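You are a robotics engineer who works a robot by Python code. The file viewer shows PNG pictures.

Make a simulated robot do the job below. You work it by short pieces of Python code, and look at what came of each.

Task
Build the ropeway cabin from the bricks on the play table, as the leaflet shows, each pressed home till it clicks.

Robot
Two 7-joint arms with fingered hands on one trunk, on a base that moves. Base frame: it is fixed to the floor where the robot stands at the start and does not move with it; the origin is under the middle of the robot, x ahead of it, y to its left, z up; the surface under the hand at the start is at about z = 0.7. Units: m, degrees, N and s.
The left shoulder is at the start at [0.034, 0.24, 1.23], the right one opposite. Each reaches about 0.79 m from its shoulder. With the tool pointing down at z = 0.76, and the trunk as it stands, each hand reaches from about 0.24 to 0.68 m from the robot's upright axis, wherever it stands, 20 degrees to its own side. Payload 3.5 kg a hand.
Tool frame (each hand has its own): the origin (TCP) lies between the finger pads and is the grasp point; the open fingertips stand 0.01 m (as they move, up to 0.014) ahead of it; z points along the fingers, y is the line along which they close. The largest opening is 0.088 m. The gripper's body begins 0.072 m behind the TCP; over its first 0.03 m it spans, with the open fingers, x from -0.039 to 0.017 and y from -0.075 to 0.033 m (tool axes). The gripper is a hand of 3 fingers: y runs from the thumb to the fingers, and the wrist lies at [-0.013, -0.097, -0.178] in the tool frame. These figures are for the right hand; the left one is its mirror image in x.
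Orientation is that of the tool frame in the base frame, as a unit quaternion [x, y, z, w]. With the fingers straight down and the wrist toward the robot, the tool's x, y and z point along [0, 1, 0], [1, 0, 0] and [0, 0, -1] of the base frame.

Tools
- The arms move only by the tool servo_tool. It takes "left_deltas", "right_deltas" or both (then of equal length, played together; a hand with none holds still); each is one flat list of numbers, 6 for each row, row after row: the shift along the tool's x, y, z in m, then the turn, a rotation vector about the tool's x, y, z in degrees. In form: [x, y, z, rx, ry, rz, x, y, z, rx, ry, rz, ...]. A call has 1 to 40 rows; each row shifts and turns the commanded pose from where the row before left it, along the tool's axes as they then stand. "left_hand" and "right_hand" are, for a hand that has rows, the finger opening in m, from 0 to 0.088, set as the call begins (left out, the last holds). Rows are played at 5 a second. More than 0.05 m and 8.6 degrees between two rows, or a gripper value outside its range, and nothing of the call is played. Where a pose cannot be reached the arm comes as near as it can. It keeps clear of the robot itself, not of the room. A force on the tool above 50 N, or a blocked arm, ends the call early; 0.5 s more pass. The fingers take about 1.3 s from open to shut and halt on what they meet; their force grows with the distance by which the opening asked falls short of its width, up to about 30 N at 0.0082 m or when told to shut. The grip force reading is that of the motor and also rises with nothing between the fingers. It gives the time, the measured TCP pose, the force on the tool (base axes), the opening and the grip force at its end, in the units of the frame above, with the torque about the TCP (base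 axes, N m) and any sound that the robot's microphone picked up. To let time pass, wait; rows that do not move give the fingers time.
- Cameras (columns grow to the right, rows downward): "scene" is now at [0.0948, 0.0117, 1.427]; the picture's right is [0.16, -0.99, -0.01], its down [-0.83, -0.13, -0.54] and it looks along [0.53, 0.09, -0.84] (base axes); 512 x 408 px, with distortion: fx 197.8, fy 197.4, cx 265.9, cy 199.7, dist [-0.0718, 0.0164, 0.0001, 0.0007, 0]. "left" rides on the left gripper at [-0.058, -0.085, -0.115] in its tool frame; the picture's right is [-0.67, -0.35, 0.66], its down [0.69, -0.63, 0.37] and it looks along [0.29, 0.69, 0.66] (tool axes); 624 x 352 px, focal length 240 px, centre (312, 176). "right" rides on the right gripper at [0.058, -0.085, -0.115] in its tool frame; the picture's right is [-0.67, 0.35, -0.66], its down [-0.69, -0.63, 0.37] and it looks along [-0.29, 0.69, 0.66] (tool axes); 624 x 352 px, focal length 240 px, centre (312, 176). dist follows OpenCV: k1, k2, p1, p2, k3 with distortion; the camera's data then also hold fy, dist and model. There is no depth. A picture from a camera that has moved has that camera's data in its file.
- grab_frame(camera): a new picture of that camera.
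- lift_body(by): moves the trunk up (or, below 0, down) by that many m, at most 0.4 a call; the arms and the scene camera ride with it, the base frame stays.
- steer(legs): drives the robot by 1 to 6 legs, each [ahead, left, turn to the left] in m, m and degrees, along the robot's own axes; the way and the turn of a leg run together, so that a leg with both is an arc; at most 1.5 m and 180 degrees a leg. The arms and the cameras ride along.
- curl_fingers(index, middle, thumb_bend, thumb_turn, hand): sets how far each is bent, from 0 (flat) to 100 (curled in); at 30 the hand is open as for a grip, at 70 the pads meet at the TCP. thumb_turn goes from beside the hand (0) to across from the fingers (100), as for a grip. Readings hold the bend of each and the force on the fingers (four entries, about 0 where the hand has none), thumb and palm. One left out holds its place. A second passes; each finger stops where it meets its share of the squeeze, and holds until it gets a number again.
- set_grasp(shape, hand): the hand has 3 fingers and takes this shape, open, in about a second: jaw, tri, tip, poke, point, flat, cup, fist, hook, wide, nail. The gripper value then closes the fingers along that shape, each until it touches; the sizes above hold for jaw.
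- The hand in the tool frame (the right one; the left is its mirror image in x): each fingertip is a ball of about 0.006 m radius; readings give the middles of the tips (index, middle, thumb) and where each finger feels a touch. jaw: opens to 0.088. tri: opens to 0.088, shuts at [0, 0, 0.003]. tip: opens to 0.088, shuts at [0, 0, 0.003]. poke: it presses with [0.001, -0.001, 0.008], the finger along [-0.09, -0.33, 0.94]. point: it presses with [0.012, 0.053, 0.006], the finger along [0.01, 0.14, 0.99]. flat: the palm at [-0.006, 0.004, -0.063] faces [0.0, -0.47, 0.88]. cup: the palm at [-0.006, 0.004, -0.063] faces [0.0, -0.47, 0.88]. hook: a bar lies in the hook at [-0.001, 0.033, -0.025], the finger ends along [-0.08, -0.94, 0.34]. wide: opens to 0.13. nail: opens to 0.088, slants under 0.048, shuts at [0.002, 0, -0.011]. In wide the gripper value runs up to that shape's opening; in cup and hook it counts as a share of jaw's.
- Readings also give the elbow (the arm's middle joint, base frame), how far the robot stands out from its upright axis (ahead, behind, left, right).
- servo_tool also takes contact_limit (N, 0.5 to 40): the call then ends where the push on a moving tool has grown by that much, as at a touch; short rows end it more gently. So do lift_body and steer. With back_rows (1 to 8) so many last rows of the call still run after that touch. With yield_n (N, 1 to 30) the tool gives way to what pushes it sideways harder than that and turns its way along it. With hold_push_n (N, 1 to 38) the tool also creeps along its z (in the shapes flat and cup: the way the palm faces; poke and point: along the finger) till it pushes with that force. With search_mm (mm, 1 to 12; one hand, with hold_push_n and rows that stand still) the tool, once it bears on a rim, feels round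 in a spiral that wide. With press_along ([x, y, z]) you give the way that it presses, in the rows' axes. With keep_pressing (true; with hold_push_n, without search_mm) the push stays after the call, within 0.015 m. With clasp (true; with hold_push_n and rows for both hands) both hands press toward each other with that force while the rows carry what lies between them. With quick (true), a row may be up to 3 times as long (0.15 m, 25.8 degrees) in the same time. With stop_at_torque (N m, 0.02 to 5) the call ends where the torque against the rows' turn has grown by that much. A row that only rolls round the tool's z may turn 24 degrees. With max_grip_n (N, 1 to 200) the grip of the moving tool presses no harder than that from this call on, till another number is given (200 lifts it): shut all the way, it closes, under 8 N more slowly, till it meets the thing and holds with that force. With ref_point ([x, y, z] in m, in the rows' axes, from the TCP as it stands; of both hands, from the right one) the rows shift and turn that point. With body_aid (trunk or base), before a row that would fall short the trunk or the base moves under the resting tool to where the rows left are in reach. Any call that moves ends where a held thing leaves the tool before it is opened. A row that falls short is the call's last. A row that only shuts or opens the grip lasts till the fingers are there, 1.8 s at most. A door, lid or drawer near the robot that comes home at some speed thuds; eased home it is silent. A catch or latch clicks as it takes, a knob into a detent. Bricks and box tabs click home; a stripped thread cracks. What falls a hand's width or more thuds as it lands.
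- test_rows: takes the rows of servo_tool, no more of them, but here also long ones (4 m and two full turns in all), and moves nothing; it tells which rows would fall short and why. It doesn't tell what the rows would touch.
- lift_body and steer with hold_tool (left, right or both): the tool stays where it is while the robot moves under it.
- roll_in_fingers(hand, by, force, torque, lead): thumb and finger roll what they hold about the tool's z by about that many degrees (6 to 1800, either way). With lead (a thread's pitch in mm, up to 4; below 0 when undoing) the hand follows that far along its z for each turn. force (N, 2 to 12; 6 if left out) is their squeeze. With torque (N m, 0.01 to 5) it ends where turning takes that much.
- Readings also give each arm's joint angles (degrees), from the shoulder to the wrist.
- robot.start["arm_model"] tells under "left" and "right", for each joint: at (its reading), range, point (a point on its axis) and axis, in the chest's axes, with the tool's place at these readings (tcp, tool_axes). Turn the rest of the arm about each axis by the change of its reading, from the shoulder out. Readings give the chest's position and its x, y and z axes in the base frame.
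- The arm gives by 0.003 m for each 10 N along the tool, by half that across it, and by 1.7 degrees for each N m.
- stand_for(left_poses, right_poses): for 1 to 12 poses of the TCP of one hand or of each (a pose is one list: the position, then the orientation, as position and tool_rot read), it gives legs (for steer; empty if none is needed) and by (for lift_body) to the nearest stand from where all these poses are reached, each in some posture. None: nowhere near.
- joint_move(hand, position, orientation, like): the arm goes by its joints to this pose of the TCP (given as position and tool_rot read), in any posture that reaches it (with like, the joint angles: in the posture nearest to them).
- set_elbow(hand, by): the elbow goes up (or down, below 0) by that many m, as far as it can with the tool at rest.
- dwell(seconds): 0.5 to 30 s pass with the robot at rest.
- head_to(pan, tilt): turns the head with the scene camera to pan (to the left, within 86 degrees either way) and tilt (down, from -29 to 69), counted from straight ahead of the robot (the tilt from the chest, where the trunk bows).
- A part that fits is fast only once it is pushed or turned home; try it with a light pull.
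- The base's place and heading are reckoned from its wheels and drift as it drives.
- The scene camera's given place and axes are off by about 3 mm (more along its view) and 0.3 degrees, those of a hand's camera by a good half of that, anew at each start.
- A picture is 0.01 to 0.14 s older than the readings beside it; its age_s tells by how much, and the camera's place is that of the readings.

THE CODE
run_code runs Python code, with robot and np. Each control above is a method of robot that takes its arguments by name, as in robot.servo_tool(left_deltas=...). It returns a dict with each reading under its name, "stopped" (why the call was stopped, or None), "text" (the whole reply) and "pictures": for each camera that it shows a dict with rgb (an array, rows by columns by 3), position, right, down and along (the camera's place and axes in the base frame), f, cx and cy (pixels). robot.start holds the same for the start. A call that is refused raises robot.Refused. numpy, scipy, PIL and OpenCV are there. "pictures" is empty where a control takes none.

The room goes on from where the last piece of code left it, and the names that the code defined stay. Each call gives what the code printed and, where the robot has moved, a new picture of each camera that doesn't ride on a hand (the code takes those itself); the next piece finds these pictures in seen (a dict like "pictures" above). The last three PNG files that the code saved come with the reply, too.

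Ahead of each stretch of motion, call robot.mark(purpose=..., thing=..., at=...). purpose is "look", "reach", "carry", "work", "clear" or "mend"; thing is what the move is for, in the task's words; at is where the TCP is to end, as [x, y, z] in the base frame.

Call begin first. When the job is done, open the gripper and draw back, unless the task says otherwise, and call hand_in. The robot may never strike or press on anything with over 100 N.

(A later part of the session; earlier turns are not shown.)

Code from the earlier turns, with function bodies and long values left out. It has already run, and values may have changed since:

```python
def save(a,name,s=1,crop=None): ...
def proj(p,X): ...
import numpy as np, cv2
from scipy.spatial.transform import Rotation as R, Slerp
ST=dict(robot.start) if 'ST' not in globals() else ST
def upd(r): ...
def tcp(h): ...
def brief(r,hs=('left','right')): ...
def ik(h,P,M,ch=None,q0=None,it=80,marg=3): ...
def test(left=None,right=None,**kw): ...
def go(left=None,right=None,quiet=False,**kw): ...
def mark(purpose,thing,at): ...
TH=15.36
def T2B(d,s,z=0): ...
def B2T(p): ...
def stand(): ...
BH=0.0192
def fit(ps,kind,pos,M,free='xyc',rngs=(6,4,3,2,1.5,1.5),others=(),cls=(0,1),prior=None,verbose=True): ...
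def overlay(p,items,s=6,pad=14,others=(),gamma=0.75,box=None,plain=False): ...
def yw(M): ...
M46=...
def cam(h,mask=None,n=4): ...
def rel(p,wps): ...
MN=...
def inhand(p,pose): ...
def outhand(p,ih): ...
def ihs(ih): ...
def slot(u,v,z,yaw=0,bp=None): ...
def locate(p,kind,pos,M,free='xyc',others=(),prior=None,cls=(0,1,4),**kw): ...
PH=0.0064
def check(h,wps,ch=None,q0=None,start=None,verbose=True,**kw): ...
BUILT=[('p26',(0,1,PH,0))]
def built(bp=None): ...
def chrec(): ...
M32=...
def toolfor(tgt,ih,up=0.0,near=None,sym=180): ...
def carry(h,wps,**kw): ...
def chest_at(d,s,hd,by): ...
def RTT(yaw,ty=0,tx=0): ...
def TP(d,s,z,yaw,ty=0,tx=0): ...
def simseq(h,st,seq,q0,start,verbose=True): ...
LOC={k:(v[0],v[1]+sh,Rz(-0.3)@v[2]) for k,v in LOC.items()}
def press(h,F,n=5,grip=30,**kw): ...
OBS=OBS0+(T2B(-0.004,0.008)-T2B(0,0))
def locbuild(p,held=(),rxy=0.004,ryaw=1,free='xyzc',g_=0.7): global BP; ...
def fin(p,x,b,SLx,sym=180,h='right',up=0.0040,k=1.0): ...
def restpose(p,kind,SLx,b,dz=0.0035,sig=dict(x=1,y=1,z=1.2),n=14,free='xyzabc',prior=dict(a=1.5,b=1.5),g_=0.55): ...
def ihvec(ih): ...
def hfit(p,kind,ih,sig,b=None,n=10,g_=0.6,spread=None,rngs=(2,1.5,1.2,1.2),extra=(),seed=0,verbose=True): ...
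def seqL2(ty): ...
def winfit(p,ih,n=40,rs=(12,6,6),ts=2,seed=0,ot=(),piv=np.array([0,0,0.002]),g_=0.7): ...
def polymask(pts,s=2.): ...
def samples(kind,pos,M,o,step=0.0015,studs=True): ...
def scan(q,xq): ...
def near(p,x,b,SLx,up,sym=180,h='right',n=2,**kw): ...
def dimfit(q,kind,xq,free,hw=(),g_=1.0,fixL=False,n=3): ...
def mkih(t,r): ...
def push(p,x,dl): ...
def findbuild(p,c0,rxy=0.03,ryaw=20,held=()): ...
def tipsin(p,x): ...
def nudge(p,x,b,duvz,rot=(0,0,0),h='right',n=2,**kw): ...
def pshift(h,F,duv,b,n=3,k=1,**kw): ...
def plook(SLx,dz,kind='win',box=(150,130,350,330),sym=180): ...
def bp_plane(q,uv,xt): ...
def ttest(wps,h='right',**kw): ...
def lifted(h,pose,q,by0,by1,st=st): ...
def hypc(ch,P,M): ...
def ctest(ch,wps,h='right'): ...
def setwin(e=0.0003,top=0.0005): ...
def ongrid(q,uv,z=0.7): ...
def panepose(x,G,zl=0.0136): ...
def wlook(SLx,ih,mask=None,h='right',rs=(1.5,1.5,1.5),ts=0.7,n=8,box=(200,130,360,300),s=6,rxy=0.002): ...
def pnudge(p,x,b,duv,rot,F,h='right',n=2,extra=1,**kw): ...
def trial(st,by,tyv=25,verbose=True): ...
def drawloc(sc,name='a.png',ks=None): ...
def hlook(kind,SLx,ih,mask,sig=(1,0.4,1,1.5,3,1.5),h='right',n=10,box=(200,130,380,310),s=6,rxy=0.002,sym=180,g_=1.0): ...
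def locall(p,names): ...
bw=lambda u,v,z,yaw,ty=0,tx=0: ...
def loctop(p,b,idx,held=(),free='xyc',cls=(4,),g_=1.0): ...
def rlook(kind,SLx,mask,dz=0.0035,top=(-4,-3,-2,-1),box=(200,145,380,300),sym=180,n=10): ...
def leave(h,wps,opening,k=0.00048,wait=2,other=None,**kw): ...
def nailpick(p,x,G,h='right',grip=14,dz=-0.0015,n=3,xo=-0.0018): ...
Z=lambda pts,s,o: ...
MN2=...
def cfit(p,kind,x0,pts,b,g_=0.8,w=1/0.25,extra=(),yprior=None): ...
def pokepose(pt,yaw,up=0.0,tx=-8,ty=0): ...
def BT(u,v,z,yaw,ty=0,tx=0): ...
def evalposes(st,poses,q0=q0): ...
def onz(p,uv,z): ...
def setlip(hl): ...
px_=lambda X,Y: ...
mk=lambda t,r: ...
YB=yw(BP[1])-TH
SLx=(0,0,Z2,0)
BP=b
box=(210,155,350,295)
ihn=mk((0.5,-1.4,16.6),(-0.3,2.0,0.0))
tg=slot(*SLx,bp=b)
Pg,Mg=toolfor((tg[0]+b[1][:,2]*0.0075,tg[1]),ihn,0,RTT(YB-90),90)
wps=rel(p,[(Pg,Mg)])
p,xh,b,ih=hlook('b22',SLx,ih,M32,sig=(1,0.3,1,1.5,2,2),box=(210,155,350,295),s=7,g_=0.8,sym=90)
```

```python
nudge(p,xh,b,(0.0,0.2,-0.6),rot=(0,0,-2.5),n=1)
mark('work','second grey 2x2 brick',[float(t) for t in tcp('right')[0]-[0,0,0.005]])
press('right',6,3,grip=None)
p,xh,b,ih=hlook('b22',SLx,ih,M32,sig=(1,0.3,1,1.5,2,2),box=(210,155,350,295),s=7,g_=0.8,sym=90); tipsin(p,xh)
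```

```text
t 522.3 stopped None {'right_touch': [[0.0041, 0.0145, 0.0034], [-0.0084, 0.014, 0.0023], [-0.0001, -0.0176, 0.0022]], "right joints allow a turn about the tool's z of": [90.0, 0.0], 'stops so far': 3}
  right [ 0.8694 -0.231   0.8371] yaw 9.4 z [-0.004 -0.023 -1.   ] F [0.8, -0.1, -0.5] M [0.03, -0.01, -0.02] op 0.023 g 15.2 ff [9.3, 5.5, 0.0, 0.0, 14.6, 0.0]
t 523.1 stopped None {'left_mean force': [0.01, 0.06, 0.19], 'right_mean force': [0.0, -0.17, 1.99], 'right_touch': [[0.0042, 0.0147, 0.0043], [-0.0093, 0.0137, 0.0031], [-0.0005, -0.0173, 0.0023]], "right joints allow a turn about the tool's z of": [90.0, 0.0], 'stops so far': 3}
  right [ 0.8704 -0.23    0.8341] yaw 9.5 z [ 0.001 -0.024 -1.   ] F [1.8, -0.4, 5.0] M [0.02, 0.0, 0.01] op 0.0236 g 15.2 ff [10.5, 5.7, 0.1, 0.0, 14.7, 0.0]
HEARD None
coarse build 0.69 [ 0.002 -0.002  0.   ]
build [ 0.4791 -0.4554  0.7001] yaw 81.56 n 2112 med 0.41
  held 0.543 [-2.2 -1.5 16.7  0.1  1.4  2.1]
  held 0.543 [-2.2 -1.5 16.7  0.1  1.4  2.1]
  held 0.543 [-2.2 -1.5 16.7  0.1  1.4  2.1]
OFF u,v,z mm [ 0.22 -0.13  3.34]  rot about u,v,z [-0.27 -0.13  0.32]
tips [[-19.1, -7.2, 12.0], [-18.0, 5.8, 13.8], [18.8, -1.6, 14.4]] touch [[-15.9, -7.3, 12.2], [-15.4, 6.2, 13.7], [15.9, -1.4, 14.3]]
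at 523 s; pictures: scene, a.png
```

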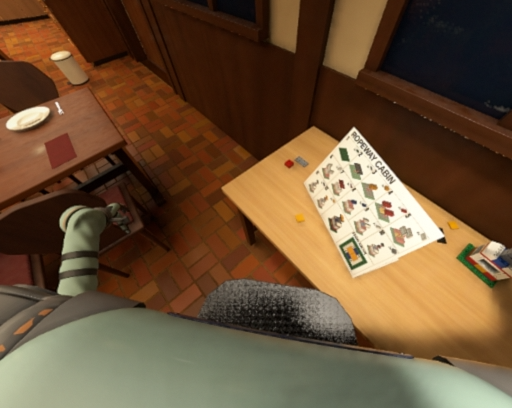

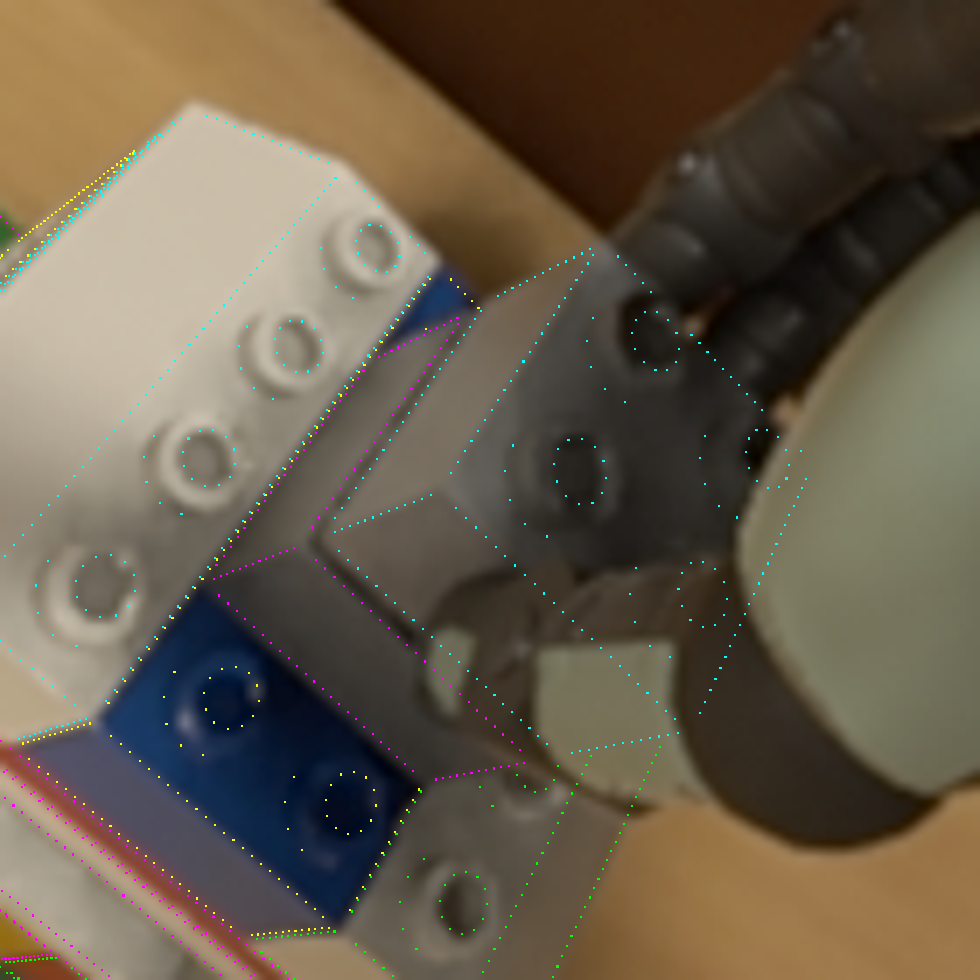

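```python
press('right',20,7,grip=20)
p,xh,b,ih=hlook('b22',SLx,(ih[0]-[0,0,0.0015],ih[1]),M32,sig=(1,0.4,2,1.5,2,2),box=(210,155,350,295),s=7,g_=0.8,sym=90); tipsin(p,xh)
```

```text
t 524.7 stopped None {'left_mean force': [-0.07, -0.18, -0.13], 'right_mean force': [0.21, -0.33, 13.44], 'right_touch': [[0.0034, 0.0136, 0.0037], [-0.0086, 0.0136, 0.0033], [0.0001, -0.0171, 0.0022]], "right joints allow a turn about the tool's z of": [80.0, 0.0], 'heard': 'click', 'stops so far': 3}
  right [ 0.8693 -0.23    0.8288] yaw 9.5 z [ 0.006 -0.024 -1.   ] F [1.5, 0.1, 18.9] M [0.0, -0.06, 0.0] op 0.0235 g 20.3 ff [14.6, 7.5, 0.0, 0.0, 21.4, 0.1]
HEARD click
coarse build 0.69 [0. 0. 0.]
build [ 0.4782 -0.4549  0.6995] yaw 81.70 n 2103 med 0.41
  held 0.427 [-2.  -1.3 15.1 -0.5  2.6  2. ]
  held 0.427 [-2.  -1.3 15.1 -0.5  2.6  2. ]
  held 0.427 [-2.  -1.3 15.1 -0.5  2.6  2. ]
OFF u,v,z mm [0.14 0.22 0.31]  rot about u,v,z [-1.32  0.96  0.41]
tips [[-18.0, -7.5, 11.7], [-18.0, 5.8, 12.3], [18.8, -1.8, 13.0]] touch [[-14.8, -6.5, 11.0], [-15.2, 5.5, 12.0], [15.7, -2.2, 13.0]]
at 525 s; pictures: scene, a.png
```

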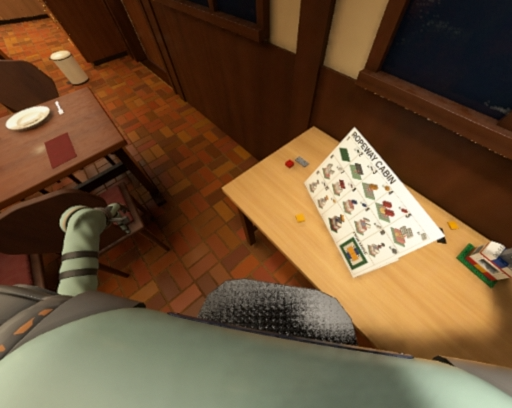

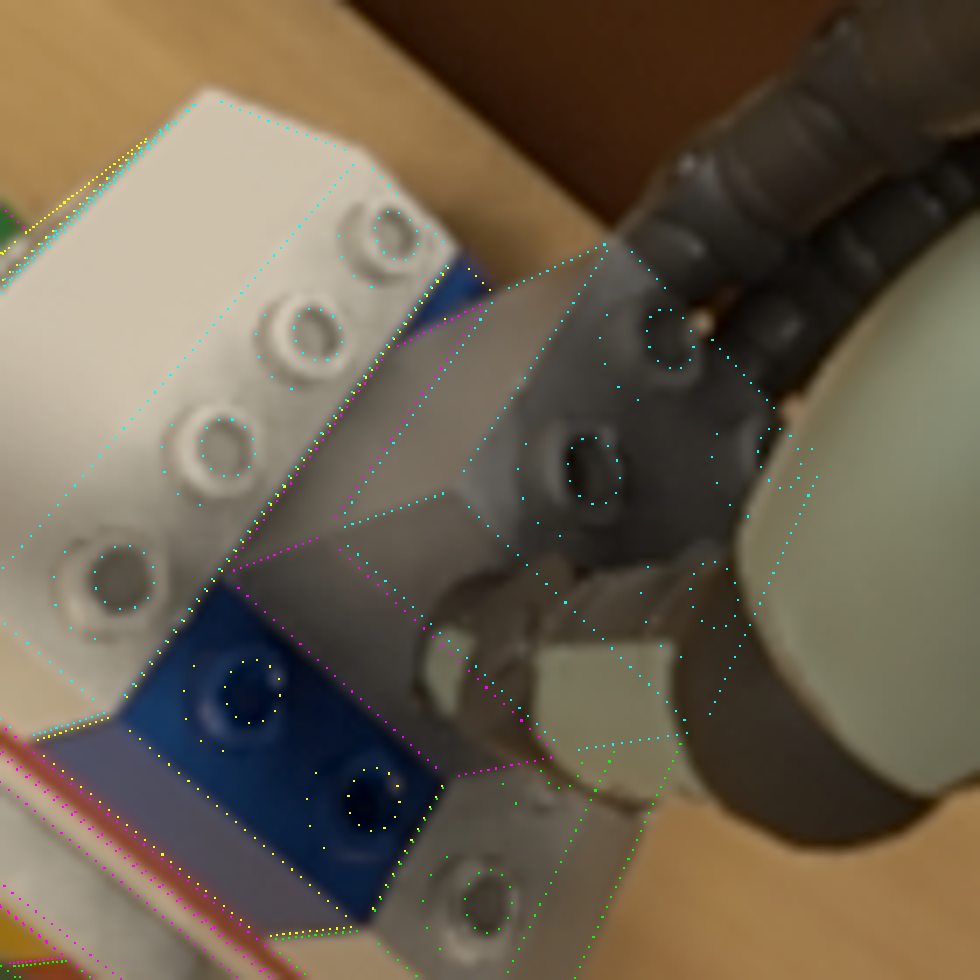

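```python
BUILT.append(('b22',SLx)); YB=yw(BP[1])-TH
P,M=tcp('right'); q0=np.array(ST['right_joint angles'])
ZK=3*PH+6*BH; ZT_=4*PH+6*BH
Kd,Ks=0.482,-0.301; td,ts=0.565,-0.321
st0=tuple(stand())
def seqs(ty=9,tyk=9):
    return [('toK',[(P+[0,0,0.03],M),TP(0.47,-0.38,0.86,-25,5),TP(Kd-0.008,Ks-0.005,0.76,-52.7,tyk)]),('K',[TP(Kd,Ks,0.70,-52.7,tyk)]),
     ('up',[TP(Kd,Ks,0.76,-52,tyk),TP(Kd,-0.35,0.85,-30,tyk),BT(0,0,ZK+0.015,-90,tyk+5)]),('Kp',[BT(0,0,ZK,-90,tyk+5)]),
     ('totR',[BT(0,0,ZK+0.03,-90,10),TP(0.53,-0.36,0.86,-28,ty),TP(td-0.01,ts,0.76,-40.3,ty)]),('tR',[TP(td,ts,0.70,-40.3,ty)]),
     ('up',[TP(td-0.005,ts,0.76,-40,ty),TP(0.52,-0.36,0.86,-25,ty),BT(0,0,ZT_+0.015,-90,ty+5)]),('tp',[BT(-1,0,ZT_,-90,ty+5)])]
for by in (-0.12,-0.15,-0.18):
    print(by); st=(*st0,by); qq=q0
    for bb in np.linspace(-0.024,by,8): qq=ik('right',P+[0,0,0.03],M,ch=chest_at(*st0,bb),q0=qq)[0]
    simseq('right',st,seqs(),qq,(P+[0,0,0.029],M))
```

```text
-0.12
toK    e 0.000 {'leaf': (0.073, 'fore'), 'sill': (0.083, 'wr'), 'wall': (0.101, 'palm')} [ 30.  82. -41.  89.  68. -87. 148.] el [ 0.2  -0.44  1.05] reach 0.46
K      e 0.000 {'leaf': (0.073, 'fore'), 'sill': (0.141, 'cam'), 'wall': (0.115, 'palm')} [ 31.  73. -44.  78.  60. -82. 145.] el [ 0.2  -0.42  1.01] reach 0.49
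up     e 0.000 {'leaf': (0.074, 'fore'), 'sill': (0.096, 'wr'), 'wall': (0.106, 'palm')} [ 46. 114. -89.  82. 162. -11.  -8.] el [ 0.15 -0.48  1.2 ] reach 0.48
Kp     e 0.000 {'leaf': (0.213, 'cam'), 'sill': (0.099, 'wr'), 'wall': (0.106, 'palm')} [  72.  112. -115.   80.  162.  -10.  -11.] el [ 0.15 -0.48  1.19] reach 0.49
totR   e 0.000 {'leaf': (0.113, 'fore'), 'sill': (0.052, 'wr'), 'wall': (0.037, 'palm')} [ 62.  82. -88.  66.  74. -52. 121.] el [ 0.24 -0.39  1.09] reach 0.52
tR     e 0.000 {'leaf': (0.085, 'fore'), 'sill': (0.086, 'fore'), 'wall': (0.027, 'palm')} [ 58.  71. -89.  50.  74. -44. 116.] el [ 0.24 -0.36  1.04] reach 0.56
up     e 0.000 {'leaf': (0.09, 'fore'), 'sill': (0.059, 'wr'), 'wall': (0.028, 'palm')} [  69.  115. -109.   82.  149.  -13.    3.] el [ 0.14 -0.49  1.2 ] reach 0.48
tp     e 0.000 {'leaf': (0.216, 'cam'), 'sill': (0.095, 'wr'), 'wall': (0.106, 'palm')} [  94.  114. -136.   78.  162.  -13.  -13.] el [ 0.15 -0.49  1.19] reach 0.49
-0.15
toK    e 0.000 {'leaf': (0.075, 'fore'), 'sill': (0.083, 'wr'), 'wall': (0.101, 'palm')} [ 21.  84. -25.  95.  71. -94. 147.] el [ 0.2  -0.45  1.02] reach 0.44
K      e 0.000 {'leaf': (0.075, 'fore'), 'sill': (0.141, 'cam'), 'wall': (0.115, 'palm')} [ 24.  74. -29.  86.  62. -90. 144.] el [ 0.2  -0.43  0.98] reach 0.47
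up     e 0.000 {'leaf': (0.078, 'fore'), 'sill': (0.096, 'wr'), 'wall': (0.106, 'palm')} [-26. 131. -40.  82.  61.  26.  98.] el [ 0.18 -0.4   1.21] reach 0.48
Kp     e 0.000 {'leaf': (0.213, 'up'), 'sill': (0.099, 'wr'), 'wall': (0.106, 'palm')} [-27. 128. -37.  82.  61.  23.  97.] el [ 0.18 -0.41  1.2 ] reach 0.48
totR   e 0.028 {'leaf': (0.099, 'fore'), 'sill': (0.052, 'wr'), 'wall': (0.037, 'palm')} [-64. 145.  10.  73.  95. -23. 126.] el [ 0.23 -0.31  1.16] reach 0.50
tR     e 0.079 {'leaf': (0.089, 'fore'), 'sill': (0.094, 'fore'), 'wall': (0.027, 'palm')} [-64. 145.   8.  79.  76. -21. 145.] el [ 0.23 -0.31  1.16] reach 0.49
up     e 0.071 {'leaf': (0.09, 'fore'), 'sill': (0.059, 'wr'), 'wall': (0.028, 'palm')} [ 54. 121. -92.  85. 156. -16.  -1.] el [ 0.14 -0.48  1.19] reach 0.47
tp     e 0.000 {'leaf': (0.216, 'cam'), 'sill': (0.095, 'wr'), 'wall': (0.106, 'palm')} [  67.  120. -105.   82.  162.  -16.   -9.] el [ 0.14 -0.48  1.18] reach 0.48
-0.18
toK    e 0.000 {'leaf': (0.06, 'fore'), 'sill': (0.083, 'wr'), 'wall': (0.101, 'palm')} [-43. 145.  -1.  95.  89. -39. 155.] el [ 0.23 -0.3   1.17] reach 0.44
K      e 0.000 {'leaf': (0.045, 'fore'), 'sill': (0.141, 'cam'), 'wall': (0.115, 'palm')} [-63. 145.  15.  86.  84. -40. 159.] el [ 0.25 -0.3   1.12] reach 0.47
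up     e 0.000 {'leaf': (0.049, 'fore'), 'sill': (0.096, 'wr'), 'wall': (0.106, 'palm')} [  71.  127. -100.   87.  144.  -22.   10.] el [ 0.12 -0.48  1.16] reach 0.47
Kp     e 0.000 {'leaf': (0.198, 'up'), 'sill': (0.099, 'wr'), 'wall': (0.106, 'palm')} [  72.  125. -103.   87.  145.  -20.    8.] el [ 0.13 -0.48  1.15] reach 0.47
totR   e 0.000 {'leaf': (0.119, 'fore'), 'sill': (0.052, 'wr'), 'wall': (0.037, 'palm')} [ 39.  92. -42.  79.  75. -69. 118.] el [ 0.22 -0.43  1.03] reach 0.49
tR     e 0.000 {'leaf': (0.112, 'up'), 'sill': (0.086, 'fore'), 'wall': (0.027, 'palm')} [ 39.  83. -44.  70.  67. -64. 116.] el [ 0.23 -0.41  0.99] reach 0.51
up     e 0.000 {'leaf': (0.115, 'up'), 'sill': (0.059, 'wr'), 'wall': (0.028, 'palm')} [ 67. 127. -96.  87. 147. -22.   9.] el [ 0.12 -0.48  1.16] reach 0.47
tp     e 0.000 {'leaf': (0.199, 'up'), 'sill': (0.095, 'wr'), 'wall': (0.106, 'palm')} [  73.  126. -104.   84.  152.  -22.    1.] el [ 0.12 -0.49  1.15] reach 0.47
at 525 s; pictures: none, as the robot has not moved
```

```python
print(np.array(robot.start['arm_model']['right']['range']))
def run(st,qi,ty=9):
    qq=ik('right',P+[0,0,0.03],M,ch=chest_at(*st),q0=np.array(qi,float),it=200)[0]
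    print(st,qq.round()); simseq('right',st,seqs(ty,ty),qq,(P+[0,0,0.029],M))
run((*st0,-0.12),[0,65,5,85,60,-70,60])
run((*st0,-0.14),[0,60,15,85,60,-70,60])
run((-0.252,-0.25,37,-0.12),[10,60,5,85,60,-70,60])
run((-0.252,-0.345,36,-0.12),[20,60,0,85,60,-80,70])
```

```text
[[ -66.  170.]
 [ -23.  147.]
 [-147.  147.]
 [   2.  144.]
 [-164.  164.]
 [-164.  164.]
 [-172.  172.]]
(np.float64(-0.257), np.float64(-0.134), np.float64(38.94), -0.12) [-17.  76.  28.  83.  77. -67.  52.]
toK    e 0.000 {'leaf': (0.069, 'fore'), 'sill': (0.083, 'wr'), 'wall': (0.101, 'palm')} [  17.   65.  -10.   88.   58. -102.  137.] el [ 0.17 -0.44  0.97] reach 0.46
K      e 0.000 {'leaf': (0.07, 'fore'), 'sill': (0.141, 'cam'), 'wall': (0.115, 'palm')} [ 20.  59. -16.  78.  49. -92. 134.] el [ 0.17 -0.42  0.94] reach 0.49
up     e 0.000 {'leaf': (0.072, 'fore'), 'sill': (0.096, 'wr'), 'wall': (0.106, 'palm')} [-23.  75.  30.  79.  91. -53.  44.] el [ 0.09 -0.54  1.05] reach 0.49
Kp     e 0.000 {'leaf': (0.213, 'cam'), 'sill': (0.099, 'wr'), 'wall': (0.106, 'palm')} [-21.  74.  27.  78.  89. -52.  43.] el [ 0.09 -0.54  1.04] reach 0.49
totR   e 0.000 {'leaf': (0.103, 'fore'), 'sill': (0.052, 'wr'), 'wall': (0.037, 'palm')} [ 29.  67. -20.  65.  56. -75. 107.] el [ 0.2  -0.41  0.99] reach 0.53
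tR     e 0.000 {'leaf': (0.087, 'fore'), 'sill': (0.086, 'fore'), 'wall': (0.027, 'palm')} [ 34.  60. -24.  49.  49. -63. 101.] el [ 0.21 -0.37  0.97] reach 0.56
up     e 0.000 {'leaf': (0.089, 'fore'), 'sill': (0.059, 'wr'), 'wall': (0.028, 'palm')} [-32.  84.  26.  79.  98. -42.  43.] el [ 0.1  -0.54  1.1 ] reach 0.49
tp     e 0.000 {'leaf': (0.216, 'cam'), 'sill': (0.095, 'wr'), 'wall': (0.106, 'palm')} [-30.  82.  25.  76.  99. -42.  38.] el [ 0.1  -0.54  1.08] reach 0.50
(np.float64(-0.257), np.float64(-0.134), np.float64(38.94), -0.14) [-15.  73.  36.  86.  78. -76.  50.]
toK    e 0.000 {'leaf': (0.071, 'fore'), 'sill': (0.083, 'wr'), 'wall': (0.101, 'palm')} [  15.   66.   -5.   92.   62. -106.  138.] el [ 0.17 -0.45  0.95] reach 0.45
K      e 0.000 {'leaf': (0.072, 'fore'), 'sill': (0.141, 'cam'), 'wall': (0.115, 'palm')} [ 18.  61. -11.  83.  52. -97. 135.] el [ 0.17 -0.42  0.93] reach 0.48
up     e 0.000 {'leaf': (0.077, 'fore'), 'sill': (0.096, 'wr'), 'wall': (0.106, 'palm')} [-20.  71.  39.  82.  89. -64.  44.] el [ 0.09 -0.53  1.01] reach 0.48
Kp     e 0.000 {'leaf': (0.213, 'cam'), 'sill': (0.099, 'wr'), 'wall': (0.106, 'palm')} [-19.  69.  37.  81.  88. -62.  44.] el [ 0.09 -0.53  1.  ] reach 0.48
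totR   e 0.000 {'leaf': (0.108, 'fore'), 'sill': (0.052, 'wr'), 'wall': (0.037, 'palm')} [ 27.  70. -15.  70.  59. -79. 108.] el [ 0.2  -0.42  0.98] reach 0.51
tR     e 0.000 {'leaf': (0.1, 'fore'), 'sill': (0.086, 'fore'), 'wall': (0.027, 'palm')} [ 32.  63. -19.  57.  51. -69. 103.] el [ 0.21 -0.39  0.95] reach 0.54
up     e 0.000 {'leaf': (0.101, 'fore'), 'sill': (0.059, 'wr'), 'wall': (0.028, 'palm')} [-29.  77.  37.  81.  94. -55.  44.] el [ 0.09 -0.54  1.05] reach 0.48
tp     e 0.000 {'leaf': (0.216, 'cam'), 'sill': (0.095, 'wr'), 'wall': (0.106, 'palm')} [-28.  75.  36.  79.  95. -53.  40.] el [ 0.09 -0.54  1.04] reach 0.49
(-0.252, -0.25, 37, -0.12) [  7.  71.  12.  94.  69. -87.  72.]
toK    e 0.000 {'leaf': (0.08, 'fore'), 'sill': (0.083, 'wr'), 'wall': (0.101, 'palm')} [  34.   46.  -14.   83.   51. -119.  143.] el [ 0.19 -0.46  0.92] reach 0.48
K      e 0.000 {'leaf': (0.081, 'fore'), 'sill': (0.141, 'cam'), 'wall': (0.115, 'palm')} [  36.   44.  -20.   71.   43. -105.  139.] el [ 0.19 -0.45  0.91] reach 0.51
up     e 0.000 {'leaf': (0.085, 'fore'), 'sill': (0.096, 'wr'), 'wall': (0.106, 'palm')} [ -3.  71.  18.  93.  73. -69.  70.] el [ 0.12 -0.63  1.01] reach 0.44
Kp     e 0.000 {'leaf': (0.213, 'cam'), 'sill': (0.099, 'wr'), 'wall': (0.106, 'palm')} [ -3.  69.  17.  93.  71. -68.  69.] el [ 0.12 -0.63  1.  ] reach 0.45
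totR   e 0.000 {'leaf': (0.127, 'fore'), 'sill': (0.052, 'wr'), 'wall': (0.037, 'palm')} [ 44.  52. -21.  62.  47. -89. 114.] el [ 0.22 -0.45  0.96] reach 0.53
tR     e 0.000 {'leaf': (0.119, 'fore'), 'sill': (0.086, 'fore'), 'wall': (0.027, 'palm')} [ 48.  46. -26.  45.  40. -74. 109.] el [ 0.22 -0.42  0.95] reach 0.56
up     e 0.000 {'leaf': (0.121, 'fore'), 'sill': (0.059, 'wr'), 'wall': (0.028, 'palm')} [ -6.  77.  15.  94.  75. -63.  72.] el [ 0.12 -0.64  1.04] reach 0.44
tp     e 0.000 {'leaf': (0.216, 'cam'), 'sill': (0.095, 'wr'), 'wall': (0.106, 'palm')} [ -8.  75.  16.  92.  74. -61.  69.] el [ 0.12 -0.64  1.03] reach 0.45
(-0.252, -0.345, 36, -0.12) [  26.   63.   -2.   95.   65. -100.   83.]
toK    e 0.000 {'leaf': (0.082, 'fore'), 'sill': (0.083, 'wr'), 'wall': (0.101, 'palm')} [  48.   34.  -19.   70.   45. -122.  145.] el [ 0.2  -0.47  0.92] reach 0.52
K      e 0.000 {'leaf': (0.084, 'fore'), 'sill': (0.141, 'cam'), 'wall': (0.115, 'palm')} [  50.   32.  -26.   56.   39. -105.  142.] el [ 0.19 -0.45  0.92] reach 0.55
up     e 0.000 {'leaf': (0.088, 'fore'), 'sill': (0.096, 'wr'), 'wall': (0.106, 'palm')} [ 16.  66.   4.  97.  66. -81.  84.] el [ 0.16 -0.68  0.98] reach 0.43
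Kp     e 0.000 {'leaf': (0.213, 'cam'), 'sill': (0.099, 'wr'), 'wall': (0.106, 'palm')} [ 15.  64.   3.  96.  64. -79.  83.] el [ 0.15 -0.68  0.97] reach 0.44
totR   e 0.000 {'leaf': (0.132, 'fore'), 'sill': (0.052, 'wr'), 'wall': (0.037, 'palm')} [ 58.  39. -26.  47.  40. -90. 117.] el [ 0.23 -0.46  0.97] reach 0.56
tR     e 0.000 {'leaf': (0.099, 'fore'), 'sill': (0.086, 'fore'), 'wall': (0.027, 'palm')} [ 67.  30. -33.  14.  33. -63. 107.] el [ 0.22 -0.39  0.98] reach 0.59
up     e 0.000 {'leaf': (0.113, 'fore'), 'sill': (0.059, 'wr'), 'wall': (0.028, 'palm')} [ 16.  69.   2.  97.  67. -80.  86.] el [ 0.16 -0.68  0.99] reach 0.43
tp     e 0.000 {'leaf': (0.216, 'cam'), 'sill': (0.095, 'wr'), 'wall': (0.106, 'palm')} [ 12.  68.   4.  97.  66. -76.  83.] el [ 0.15 -0.69  0.99] reach 0.43
at 525 s; pictures: none, as the robot has not moved
```

```python
wps=[(P+[0,0,0.032],M),TP(0.465,-0.42,0.868,-16,3),TP(0.455,-0.375,0.85,-28,6)]
check('right',wps)
mark('clear','second grey 2x2 brick',[float(t) for t in wps[0][0]])
leave('right',wps,0.046,wait=2,vmax=0.03,amax=0.014,blend=0.015)
mark('reach','black 2x4 plate',[float(t) for t in T2B(Kd,Ks,0.70)])
p=cam('right',M46,6); b=locbuild(p,[],0.003,1,free='xyzabc'); save(overlay(p,[('base',*b)]+built(b),4),'a.png')
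r=upd(robot.set_elbow(hand='right',by=-0.11)); brief(r,['right']); print(ST['right_joint angles'],B2T(ST['right_elbow']))
```

```text
check right ikerr 0.0003 {'leaf': (0.136, 'fore'), 'table': (0.202, 'wr'), 'sill': (0.086, 'wr'), 'wall': (0.1, 'palm')} q [ 20.  87. -47.  84.  59. -55. 114.] elbow [ 0.153 -0.491  1.18 ]
t 526.7 stopped None {"right joints allow a turn about the tool's z of": [80.0, -40.0], 'stops so far': 3}
  right [ 0.8241 -0.1636  0.8495] yaw -12.8 z [ 0.015  0.099 -0.995] F [-0.2, -0.4, -0.3] M [0.0, 0.02, -0.01] op 0.0459 g 0.2 ff [0.0, 0.1, 0.1, 0.0, 0.0, 0.0]
   err mm [ 1.6 -0.7 -0.5] n 8 [19.0, 87.5, -46.4, 85.1, 59.7, -55.1, 114.3]
coarse build 0.65 [0.001 0.001 0.   ]
build [ 0.48   -0.4533  0.6992] yaw 82.10 n 1043 med 0.45
t 528.0 stopped None {'stops so far': 3}
  right [ 0.8248 -0.1637  0.8496] yaw -12.7 z [ 0.011  0.101 -0.995] F [0.2, 0.3, -0.4] M [-0.03, 0.0, 0.01] op 0.0459 g 0.1 ff [0.1, 0.1, 0.0, 0.1, 0.1, 0.0]
[1.5, 65.4, -2.9, 83.8, 53.3, -74.4, 96.2] [ 0.11292273 -0.49700451  1.082     ]
at 528 s; pictures: scene, a.png
```

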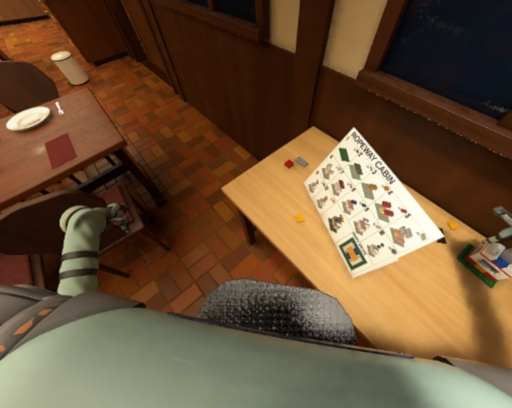

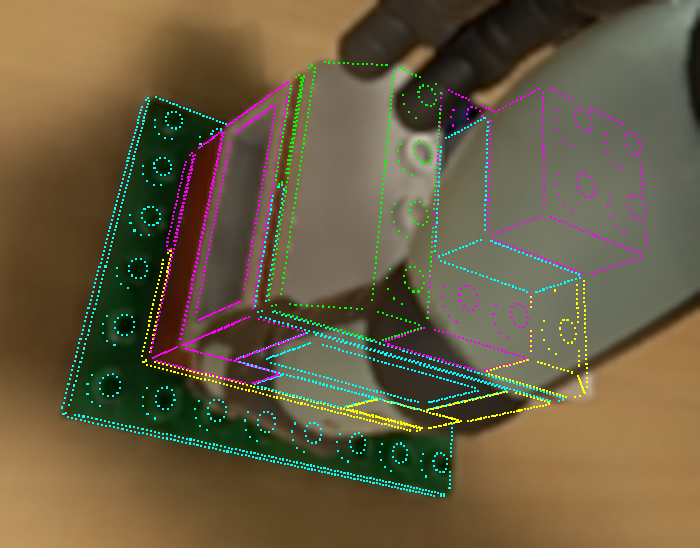

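```python
r=upd(robot.lift_body(by=-0.11,hold_tool='both')); brief(r); print(stand(),chrec(),B2T(tcp('right')[0]),ST['right_joint angles'],B2T(ST['right_elbow']))
r=upd(robot.set_grasp(shape='nail',hand='right')); brief(r,['right'])
G=RTT(-52.7,9)
wps=[TP(0.47,-0.325,0.80,-44,8),(T2B(Kd,Ks,0.752)-G@np.array([0,0.010,0]),G)]
check('right',wps+[TP(Kd,Ks,0.70,-52.7,9)]); print(test(right=wps+[TP(Kd,Ks,0.70,-52.7,9)])['text'][:200])
print(OBS if 'OBS' in globals() else None)
```

```text
t 530.3 stopped None {'stops so far': 3}
  left [-0.1926  0.4583  0.8005] yaw 89.0 z [-0.006 -0.004 -1.   ] F [-0.7, 0.9, 0.0] M [0.03, -0.03, -0.01] op 0.0764 g 0.1 ff [0.0, 0.1, 0.1, 0.1, 0.0, 0.0]
  right [ 0.824  -0.1637  0.8488] yaw -12.7 z [ 0.014  0.101 -0.995] F [-0.5, -1.0, 0.0] M [-0.02, 0.02, -0.01] op 0.0459 g 0.0 ff [0.0, 0.0, 0.0, 0.1, 0.0, 0.1]
[-0.257 -0.134 38.94 ] (-0.131, np.float64(0.0338), np.float64(1.0937), np.float64(11.96)) [ 0.45620584 -0.37611631  0.8488    ] [-13.9, 78.6, 22.3, 100.0, 71.6, -85.0, 101.2] [ 0.12404015 -0.52297705  1.0402    ]
t 531.2 stopped None {'stops so far': 3}
  right [ 0.8235 -0.1636  0.8488] yaw -12.7 z [ 0.014  0.101 -0.995] F [0.2, 0.2, 0.2] M [0.0, 0.01, -0.02] op 0.0764 g 0.0 ff [0.1, 0.0, 0.0, 0.0, 0.1, 0.1]
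check right ikerr 0.0002 {'leaf': (0.07, 'fore'), 'table': (0.062, 'wr'), 'sill': (0.115, 'wr'), 'wall': (0.115, 'palm')} q [ 21.  62. -16.  80.  52. -94. 136.] elbow [ 0.174 -0.424  0.941]
8 rows: every row is in reach
right fingertips at the last pose, as now bent (base frame): [[0.869, -0.114, 0.698], [0.819, -0.093, 0.738], [0.789, -0.053, 0.699]]
every row is in reach
right fingertips at the last pose, as now bent (base frame): [[0.869, -0.114, 0.698], [0.819, -0.093, 0.738], [0.789, -0.053, 0.699]]
[[0.49743711 0.37243509 0.70287435]
 [0.5022961  0.37162085 0.71165302]
 [0.5071551  0.37080662 0.72043169]
 ...
 [0.60994226 0.00438036 0.70287435]
 [0.61879257 0.00289729 0.71886407]
 [0.62297483 0.00219646 0.70287435]]
at 531 s; pictures: scene
```

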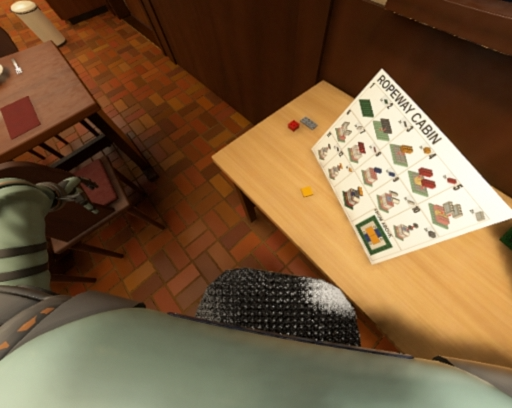

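```python
sc=seen['scene']; print(proj(sc,np.array([T2B(0.24,-0.222,0.966),T2B(0.11,-0.16,0.70)])).round(1))
pr=proj(sc,np.array([T2B(0.24,-0.222,0.966)]))[0]
assert np.linalg.norm(pr-[512,218])<25
carry('right',wps,right_hand=0.044,vmax=0.03,amax=0.012,blend=0.02,wmax=8)
p=cam('right',MN,6); save(p['rgb'],'b.png',2); print(B2T(ST['right_elbow']))
x=locate(p,'p24',T2B(Kd,Ks,0.7),LOC['K'][2],rxy=0.010); print(B2T(x[0]),yw(x[1])-TH)
save(overlay(p,[('p24',*x)],6,gamma=0.6),'a.png')
```

```text
[[514.3 214.6]
 [370.1 261.7]]
check right ikerr 0.0001 {'leaf': (0.066, 'fore'), 'table': (0.114, 'wr'), 'sill': (0.116, 'wr'), 'wall': (0.121, 'palm')} q [  20.   66.  -13.   89.   60. -104.  140.] elbow [ 0.178 -0.436  0.962]
t 535.4 stopped None {"right joints allow a turn about the tool's z of": [80.0, -80.0], 'stops so far': 3}
  right [ 0.8227 -0.0773  0.7528] yaw -37.2 z [ 0.09   0.127 -0.988] F [0.2, 0.2, -0.3] M [0.05, 0.0, 0.01] op 0.0441 g 0.0 ff [0.0, 0.0, 0.0, 0.0, 0.0, 0.0]
   err mm [1.7 1.1 0.8] deg [0.15 0.24 0.13] q [19.3, 65.2, -10.6, 88.8, 60.2, -104.5, 139.0] n 7
[ 0.17566551 -0.43583922  0.9578    ]
coarse p24 score 0.48 shift [ 1. -1.] yaw 0.0
p24 pos [ 0.8299 -0.0857  0.7   ] yaw 51.91 up [0. 0.] moved [-0.1 -0.3  0. ] n 199 med 0.18 in 0.93
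[ 0.48254718 -0.30246589  0.7       ] 36.546081276827486
at 535 s; pictures: scene, b.png, a.png
```

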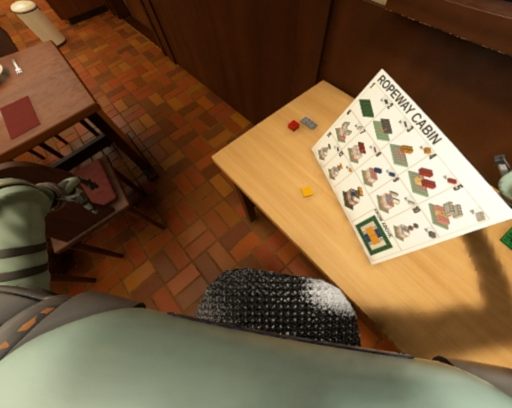

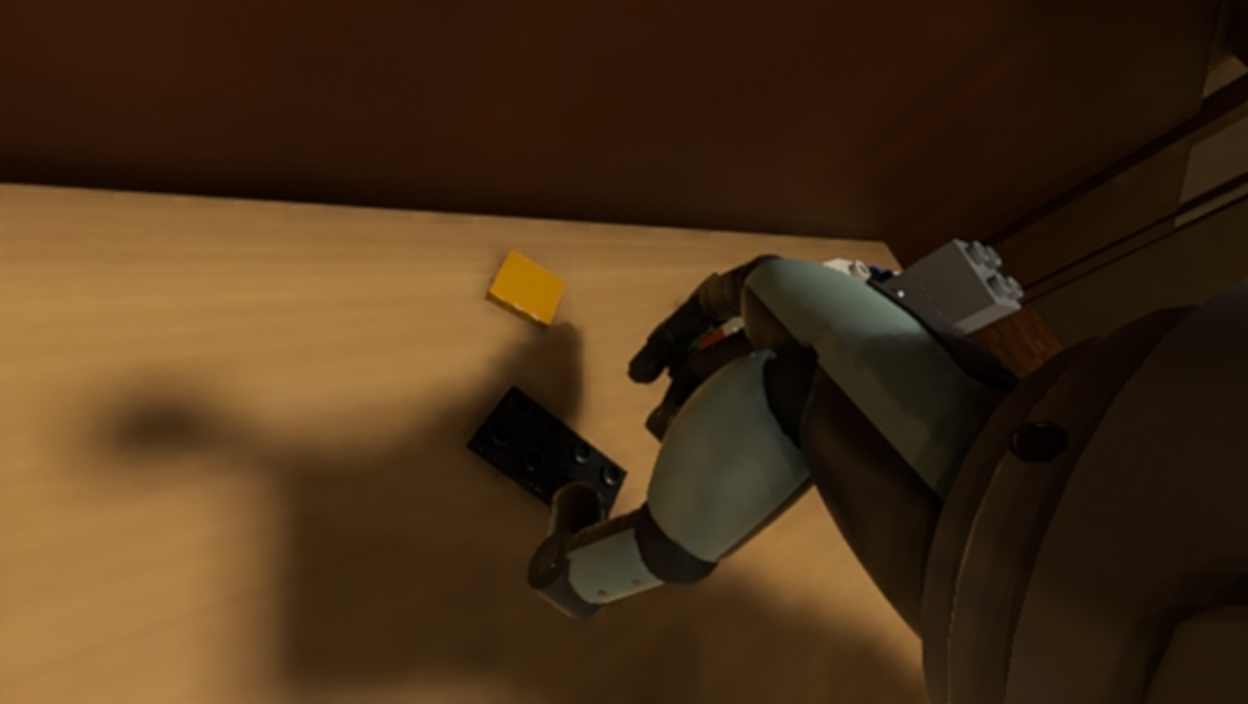

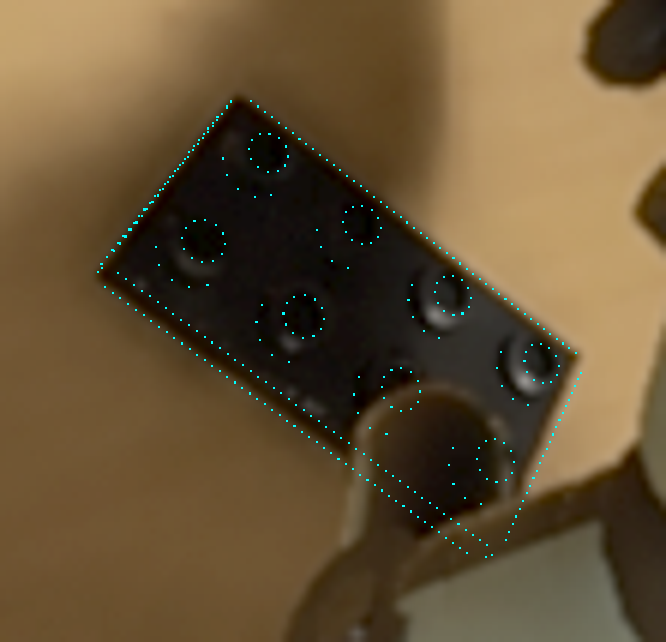

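```python
xz=fit([p],'p24',x[0],x[1],free='xyzc',rngs=(2,1.5,1.2,1.2)); print(xz if not isinstance(xz,tuple) else [B2T(xz[0]),yw(xz[1])-TH])
xt=locate(p,'tile',T2B(td,ts,0.7),LOC['tR'][2],rxy=0.010); print(B2T(xt[0]),yw(xt[1])-TH)
LOC['tR']=('tile',*xt)
for uv in [(50,94),(200,104),(350,115)]: print(uv,onz(p,np.array(uv),0.70).round(4))
print(ST['right_fingertips'])
```

```text
p24 pos [ 0.8315 -0.0873  0.6963] yaw 52.23 up [0. 0.] moved [ 1.6 -1.6 -3.7] n 140 med 0.10 in 1.00
[array([ 0.48365392, -0.30443528,  0.69632903]), np.float64(36.86810332648568)]
coarse tile score 0.71 shift [-0. -1.] yaw 0.0
tile pos [ 0.915  -0.0835  0.7   ] yaw 64.33 up [0. 0.] moved [ 0.7 -0.8  0. ] n 120 med 0.08 in 0.97
[ 0.565208   -0.32288747  0.7       ] 48.973310217289225
(50, 94) [ 0.6129 -0.1831  0.7   ]
(200, 104) [ 0.6132 -0.2765  0.7   ]
(350, 115) [ 0.6121 -0.4887  0.7   ]
[[0.0011, 0.0276, -0.0113], [-0.0082, -0.0027, -0.0401], [-0.0001, -0.0288, -0.0125]]
at 535 s; pictures: none, as the robot has not moved
```

```python
xk=(x[0]*0.7+xz[0]*0.3,x[1]); LOC['K']=('p24',*x)
G=RTT(yw(x[1])-TH-90,9)
nailpick(p,xk,G,grip=14)
p=cam('right',MN2,6); ih0=inhand(p,xk); print(ihs(ih0))
save(overlay(p,[('p24',*xk)],6,gamma=0.6,pad=24),'a.png')
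```

```text
t 536.9 stopped None {"right joints allow a turn about the tool's z of": [70.0, -80.0], 'stops so far': 3}
  right [ 0.833  -0.0861  0.6983] yaw -38.3 z [ 0.095  0.119 -0.988] F [0.4, 0.0, 0.1] M [0.0, 0.01, 0.0] op 0.0441 g 0.0 ff [0.0, 0.1, 0.0, 0.0, 0.1, 0.0]
   err mm [-0.5 -0.7  0.2] deg [-0.22  0.09 -0.07] q [20.5, 60.6, -14.7, 79.5, 51.4, -94.3, 135.1] n 6
t 537.6 stopped None {'left_mean force': [-0.01, -0.02, 0.09], 'right_mean force': [-0.02, 0.3, 0.12], 'right_touch': [None, None, [-0.0012, -0.0252, -0.0046]], "right joints allow a turn about the tool's z of": [70.0, -80.0], 'stops so far': 3}
  right [ 0.8325 -0.0851  0.6958] yaw -38.3 z [ 0.097  0.12  -0.988] F [-0.5, 0.8, -0.4] M [0.01, -0.03, -0.01] op 0.0441 g 0.0 ff [0.1, 0.0, 0.1, 0.0, 0.5, 0.0]
t 539.8 stopped None {'left_mean force': [0.19, 0.2, 0.0], 'right_mean force': [0.01, -0.32, 4.15], 'right_touch': [[-0.0006, 0.0148, -0.0064], None, [0.0, -0.0172, -0.0069]], "right joints allow a turn about the tool's z of": [70.0, -80.0], 'stops so far': 3}
  right [ 0.8326 -0.085   0.6955] yaw -38.0 z [ 0.098  0.119 -0.988] F [-0.3, 0.2, 3.3] M [0.04, 0.05, 0.06] op 0.026 g 13.7 ff [14.4, 0.0, 0.0, 0.0, 15.7, 0.0]
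[[0.0015, 0.0183, -0.011], [-0.0068, -0.0025, -0.0477], [0.0004, -0.0214, -0.011]] [[-0.0006, 0.0148, -0.0064], None, [0.0, -0.0172, -0.0069]]
inhand [-1.2 -0.8 -1.9] rot [ 0.1 -8.9 -0. ]
at 540 s; pictures: scene, a.png
```

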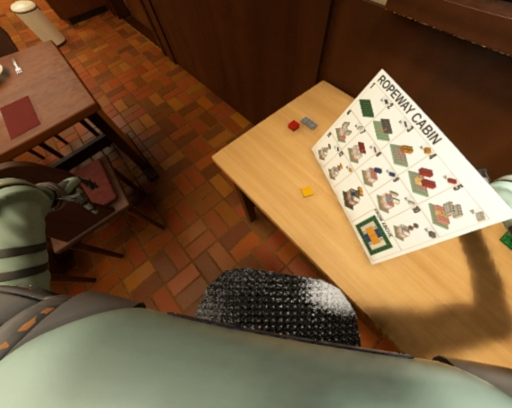

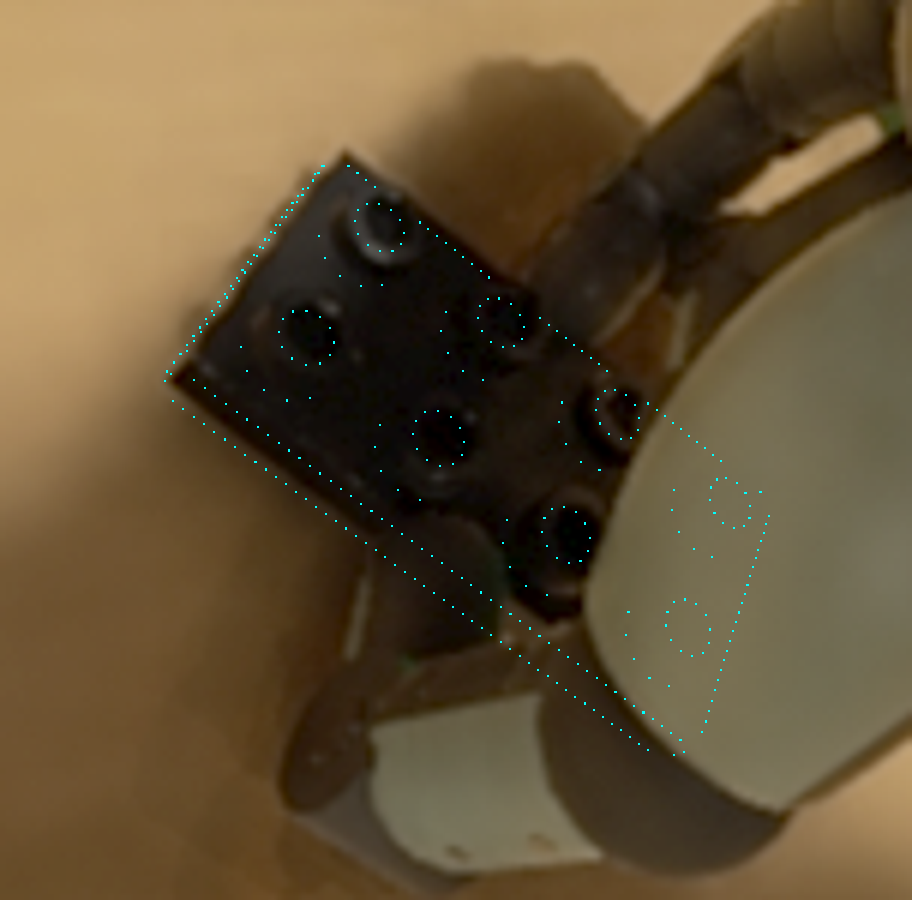

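```python
SLx=(0,0,ZK,0)
v_,F_=ihvec(ih0); ih=mk((-1.2,-1.2,0.8),(0,-14,0))
tg=slot(*SLx)
Pg,Mg=toolfor(tg,ih,0.016,RTT(YB-90),180); print(B2T(Pg),yw(Mg)-TH-90,Mg[:,2])
P,M=tcp('right')
wps=[(P+[0,0,0.03],M),TP(0.481,-0.31,0.785,-48,10),TP(0.48,-0.35,0.858,-32,12),(Pg+[0,0,0.012]+BP[1]@np.array([0.02,0,0]),Mg),(Pg,Mg)]
mark('carry','black 2x4 plate',[float(t) for t in Pg-[0,0,0.016]])
carry('right',wps,vmax=0.03,amax=0.008,blend=0.02,wmax=8)
p=cam('right',MN2,6); b=findbuild(p,BP,0.008,2,held=[('p24',*outhand(p,ih))]); BP=b
print(ST['right_fingertips'])
b=locbuild(p,[('p24',*outhand(p,ih))],0.002,1,free='xyzabc')
save(overlay(p,[('p24',*outhand(p,ih)),('base',*b)]+built(b),5,box=(200,140,400,340),gamma=0.6),'a.png')
```

```text
[ 0.48131256 -0.45252602  0.85146654] -7.902356771238871 [-0.03139982  0.2398755  -0.97029573]
check right ikerr 0.0002 {'leaf': (0.076, 'fore'), 'table': (0.066, 'wr'), 'sill': (0.087, 'wr'), 'wall': (0.102, 'palm')} q [-20.  73.  34.  80.  90. -59.  44.] elbow [ 0.094 -0.537  1.028]
t 542.8 stopped None {'right_touch': [[-0.0009, 0.0146, -0.0045], None, [-0.0023, -0.0162, -0.0054]], "right joints allow a turn about the tool's z of": [110.0, -70.0], 'stops so far': 3}
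  right [ 0.8678 -0.2324  0.8498] yaw 6.9 z [-0.029  0.246 -0.969] F [0.2, 0.2, 0.1] M [-0.01, 0.01, 0.0] op 0.0237 g 14.0 ff [13.0, 0.0, 0.1, 0.1, 12.4, 0.0]
   err mm [-0.6 -1.7 -1.7] deg [ 0.32 -0.01 -0.52] q [-18.9, 70.9, 35.9, 80.5, 88.4, -62.1, 44.6] n 13
[[ 0.579  0.002  0.     0.   ]
 [ 0.574  0.002 -0.002  0.   ]
 [ 0.565  0.002 -0.002 -2.   ]
 [ 0.565  0.     0.     0.   ]]
[[0.0016, 0.0181, -0.0098], [-0.0075, -0.0021, -0.0498], [0.0009, -0.0206, -0.0103]]
coarse build 0.64 [-0.001 -0.001  0.   ]
build [ 0.4803 -0.4544  0.7003] yaw 81.74 n 1558 med 0.41
at 543 s; pictures: scene, a.png
```

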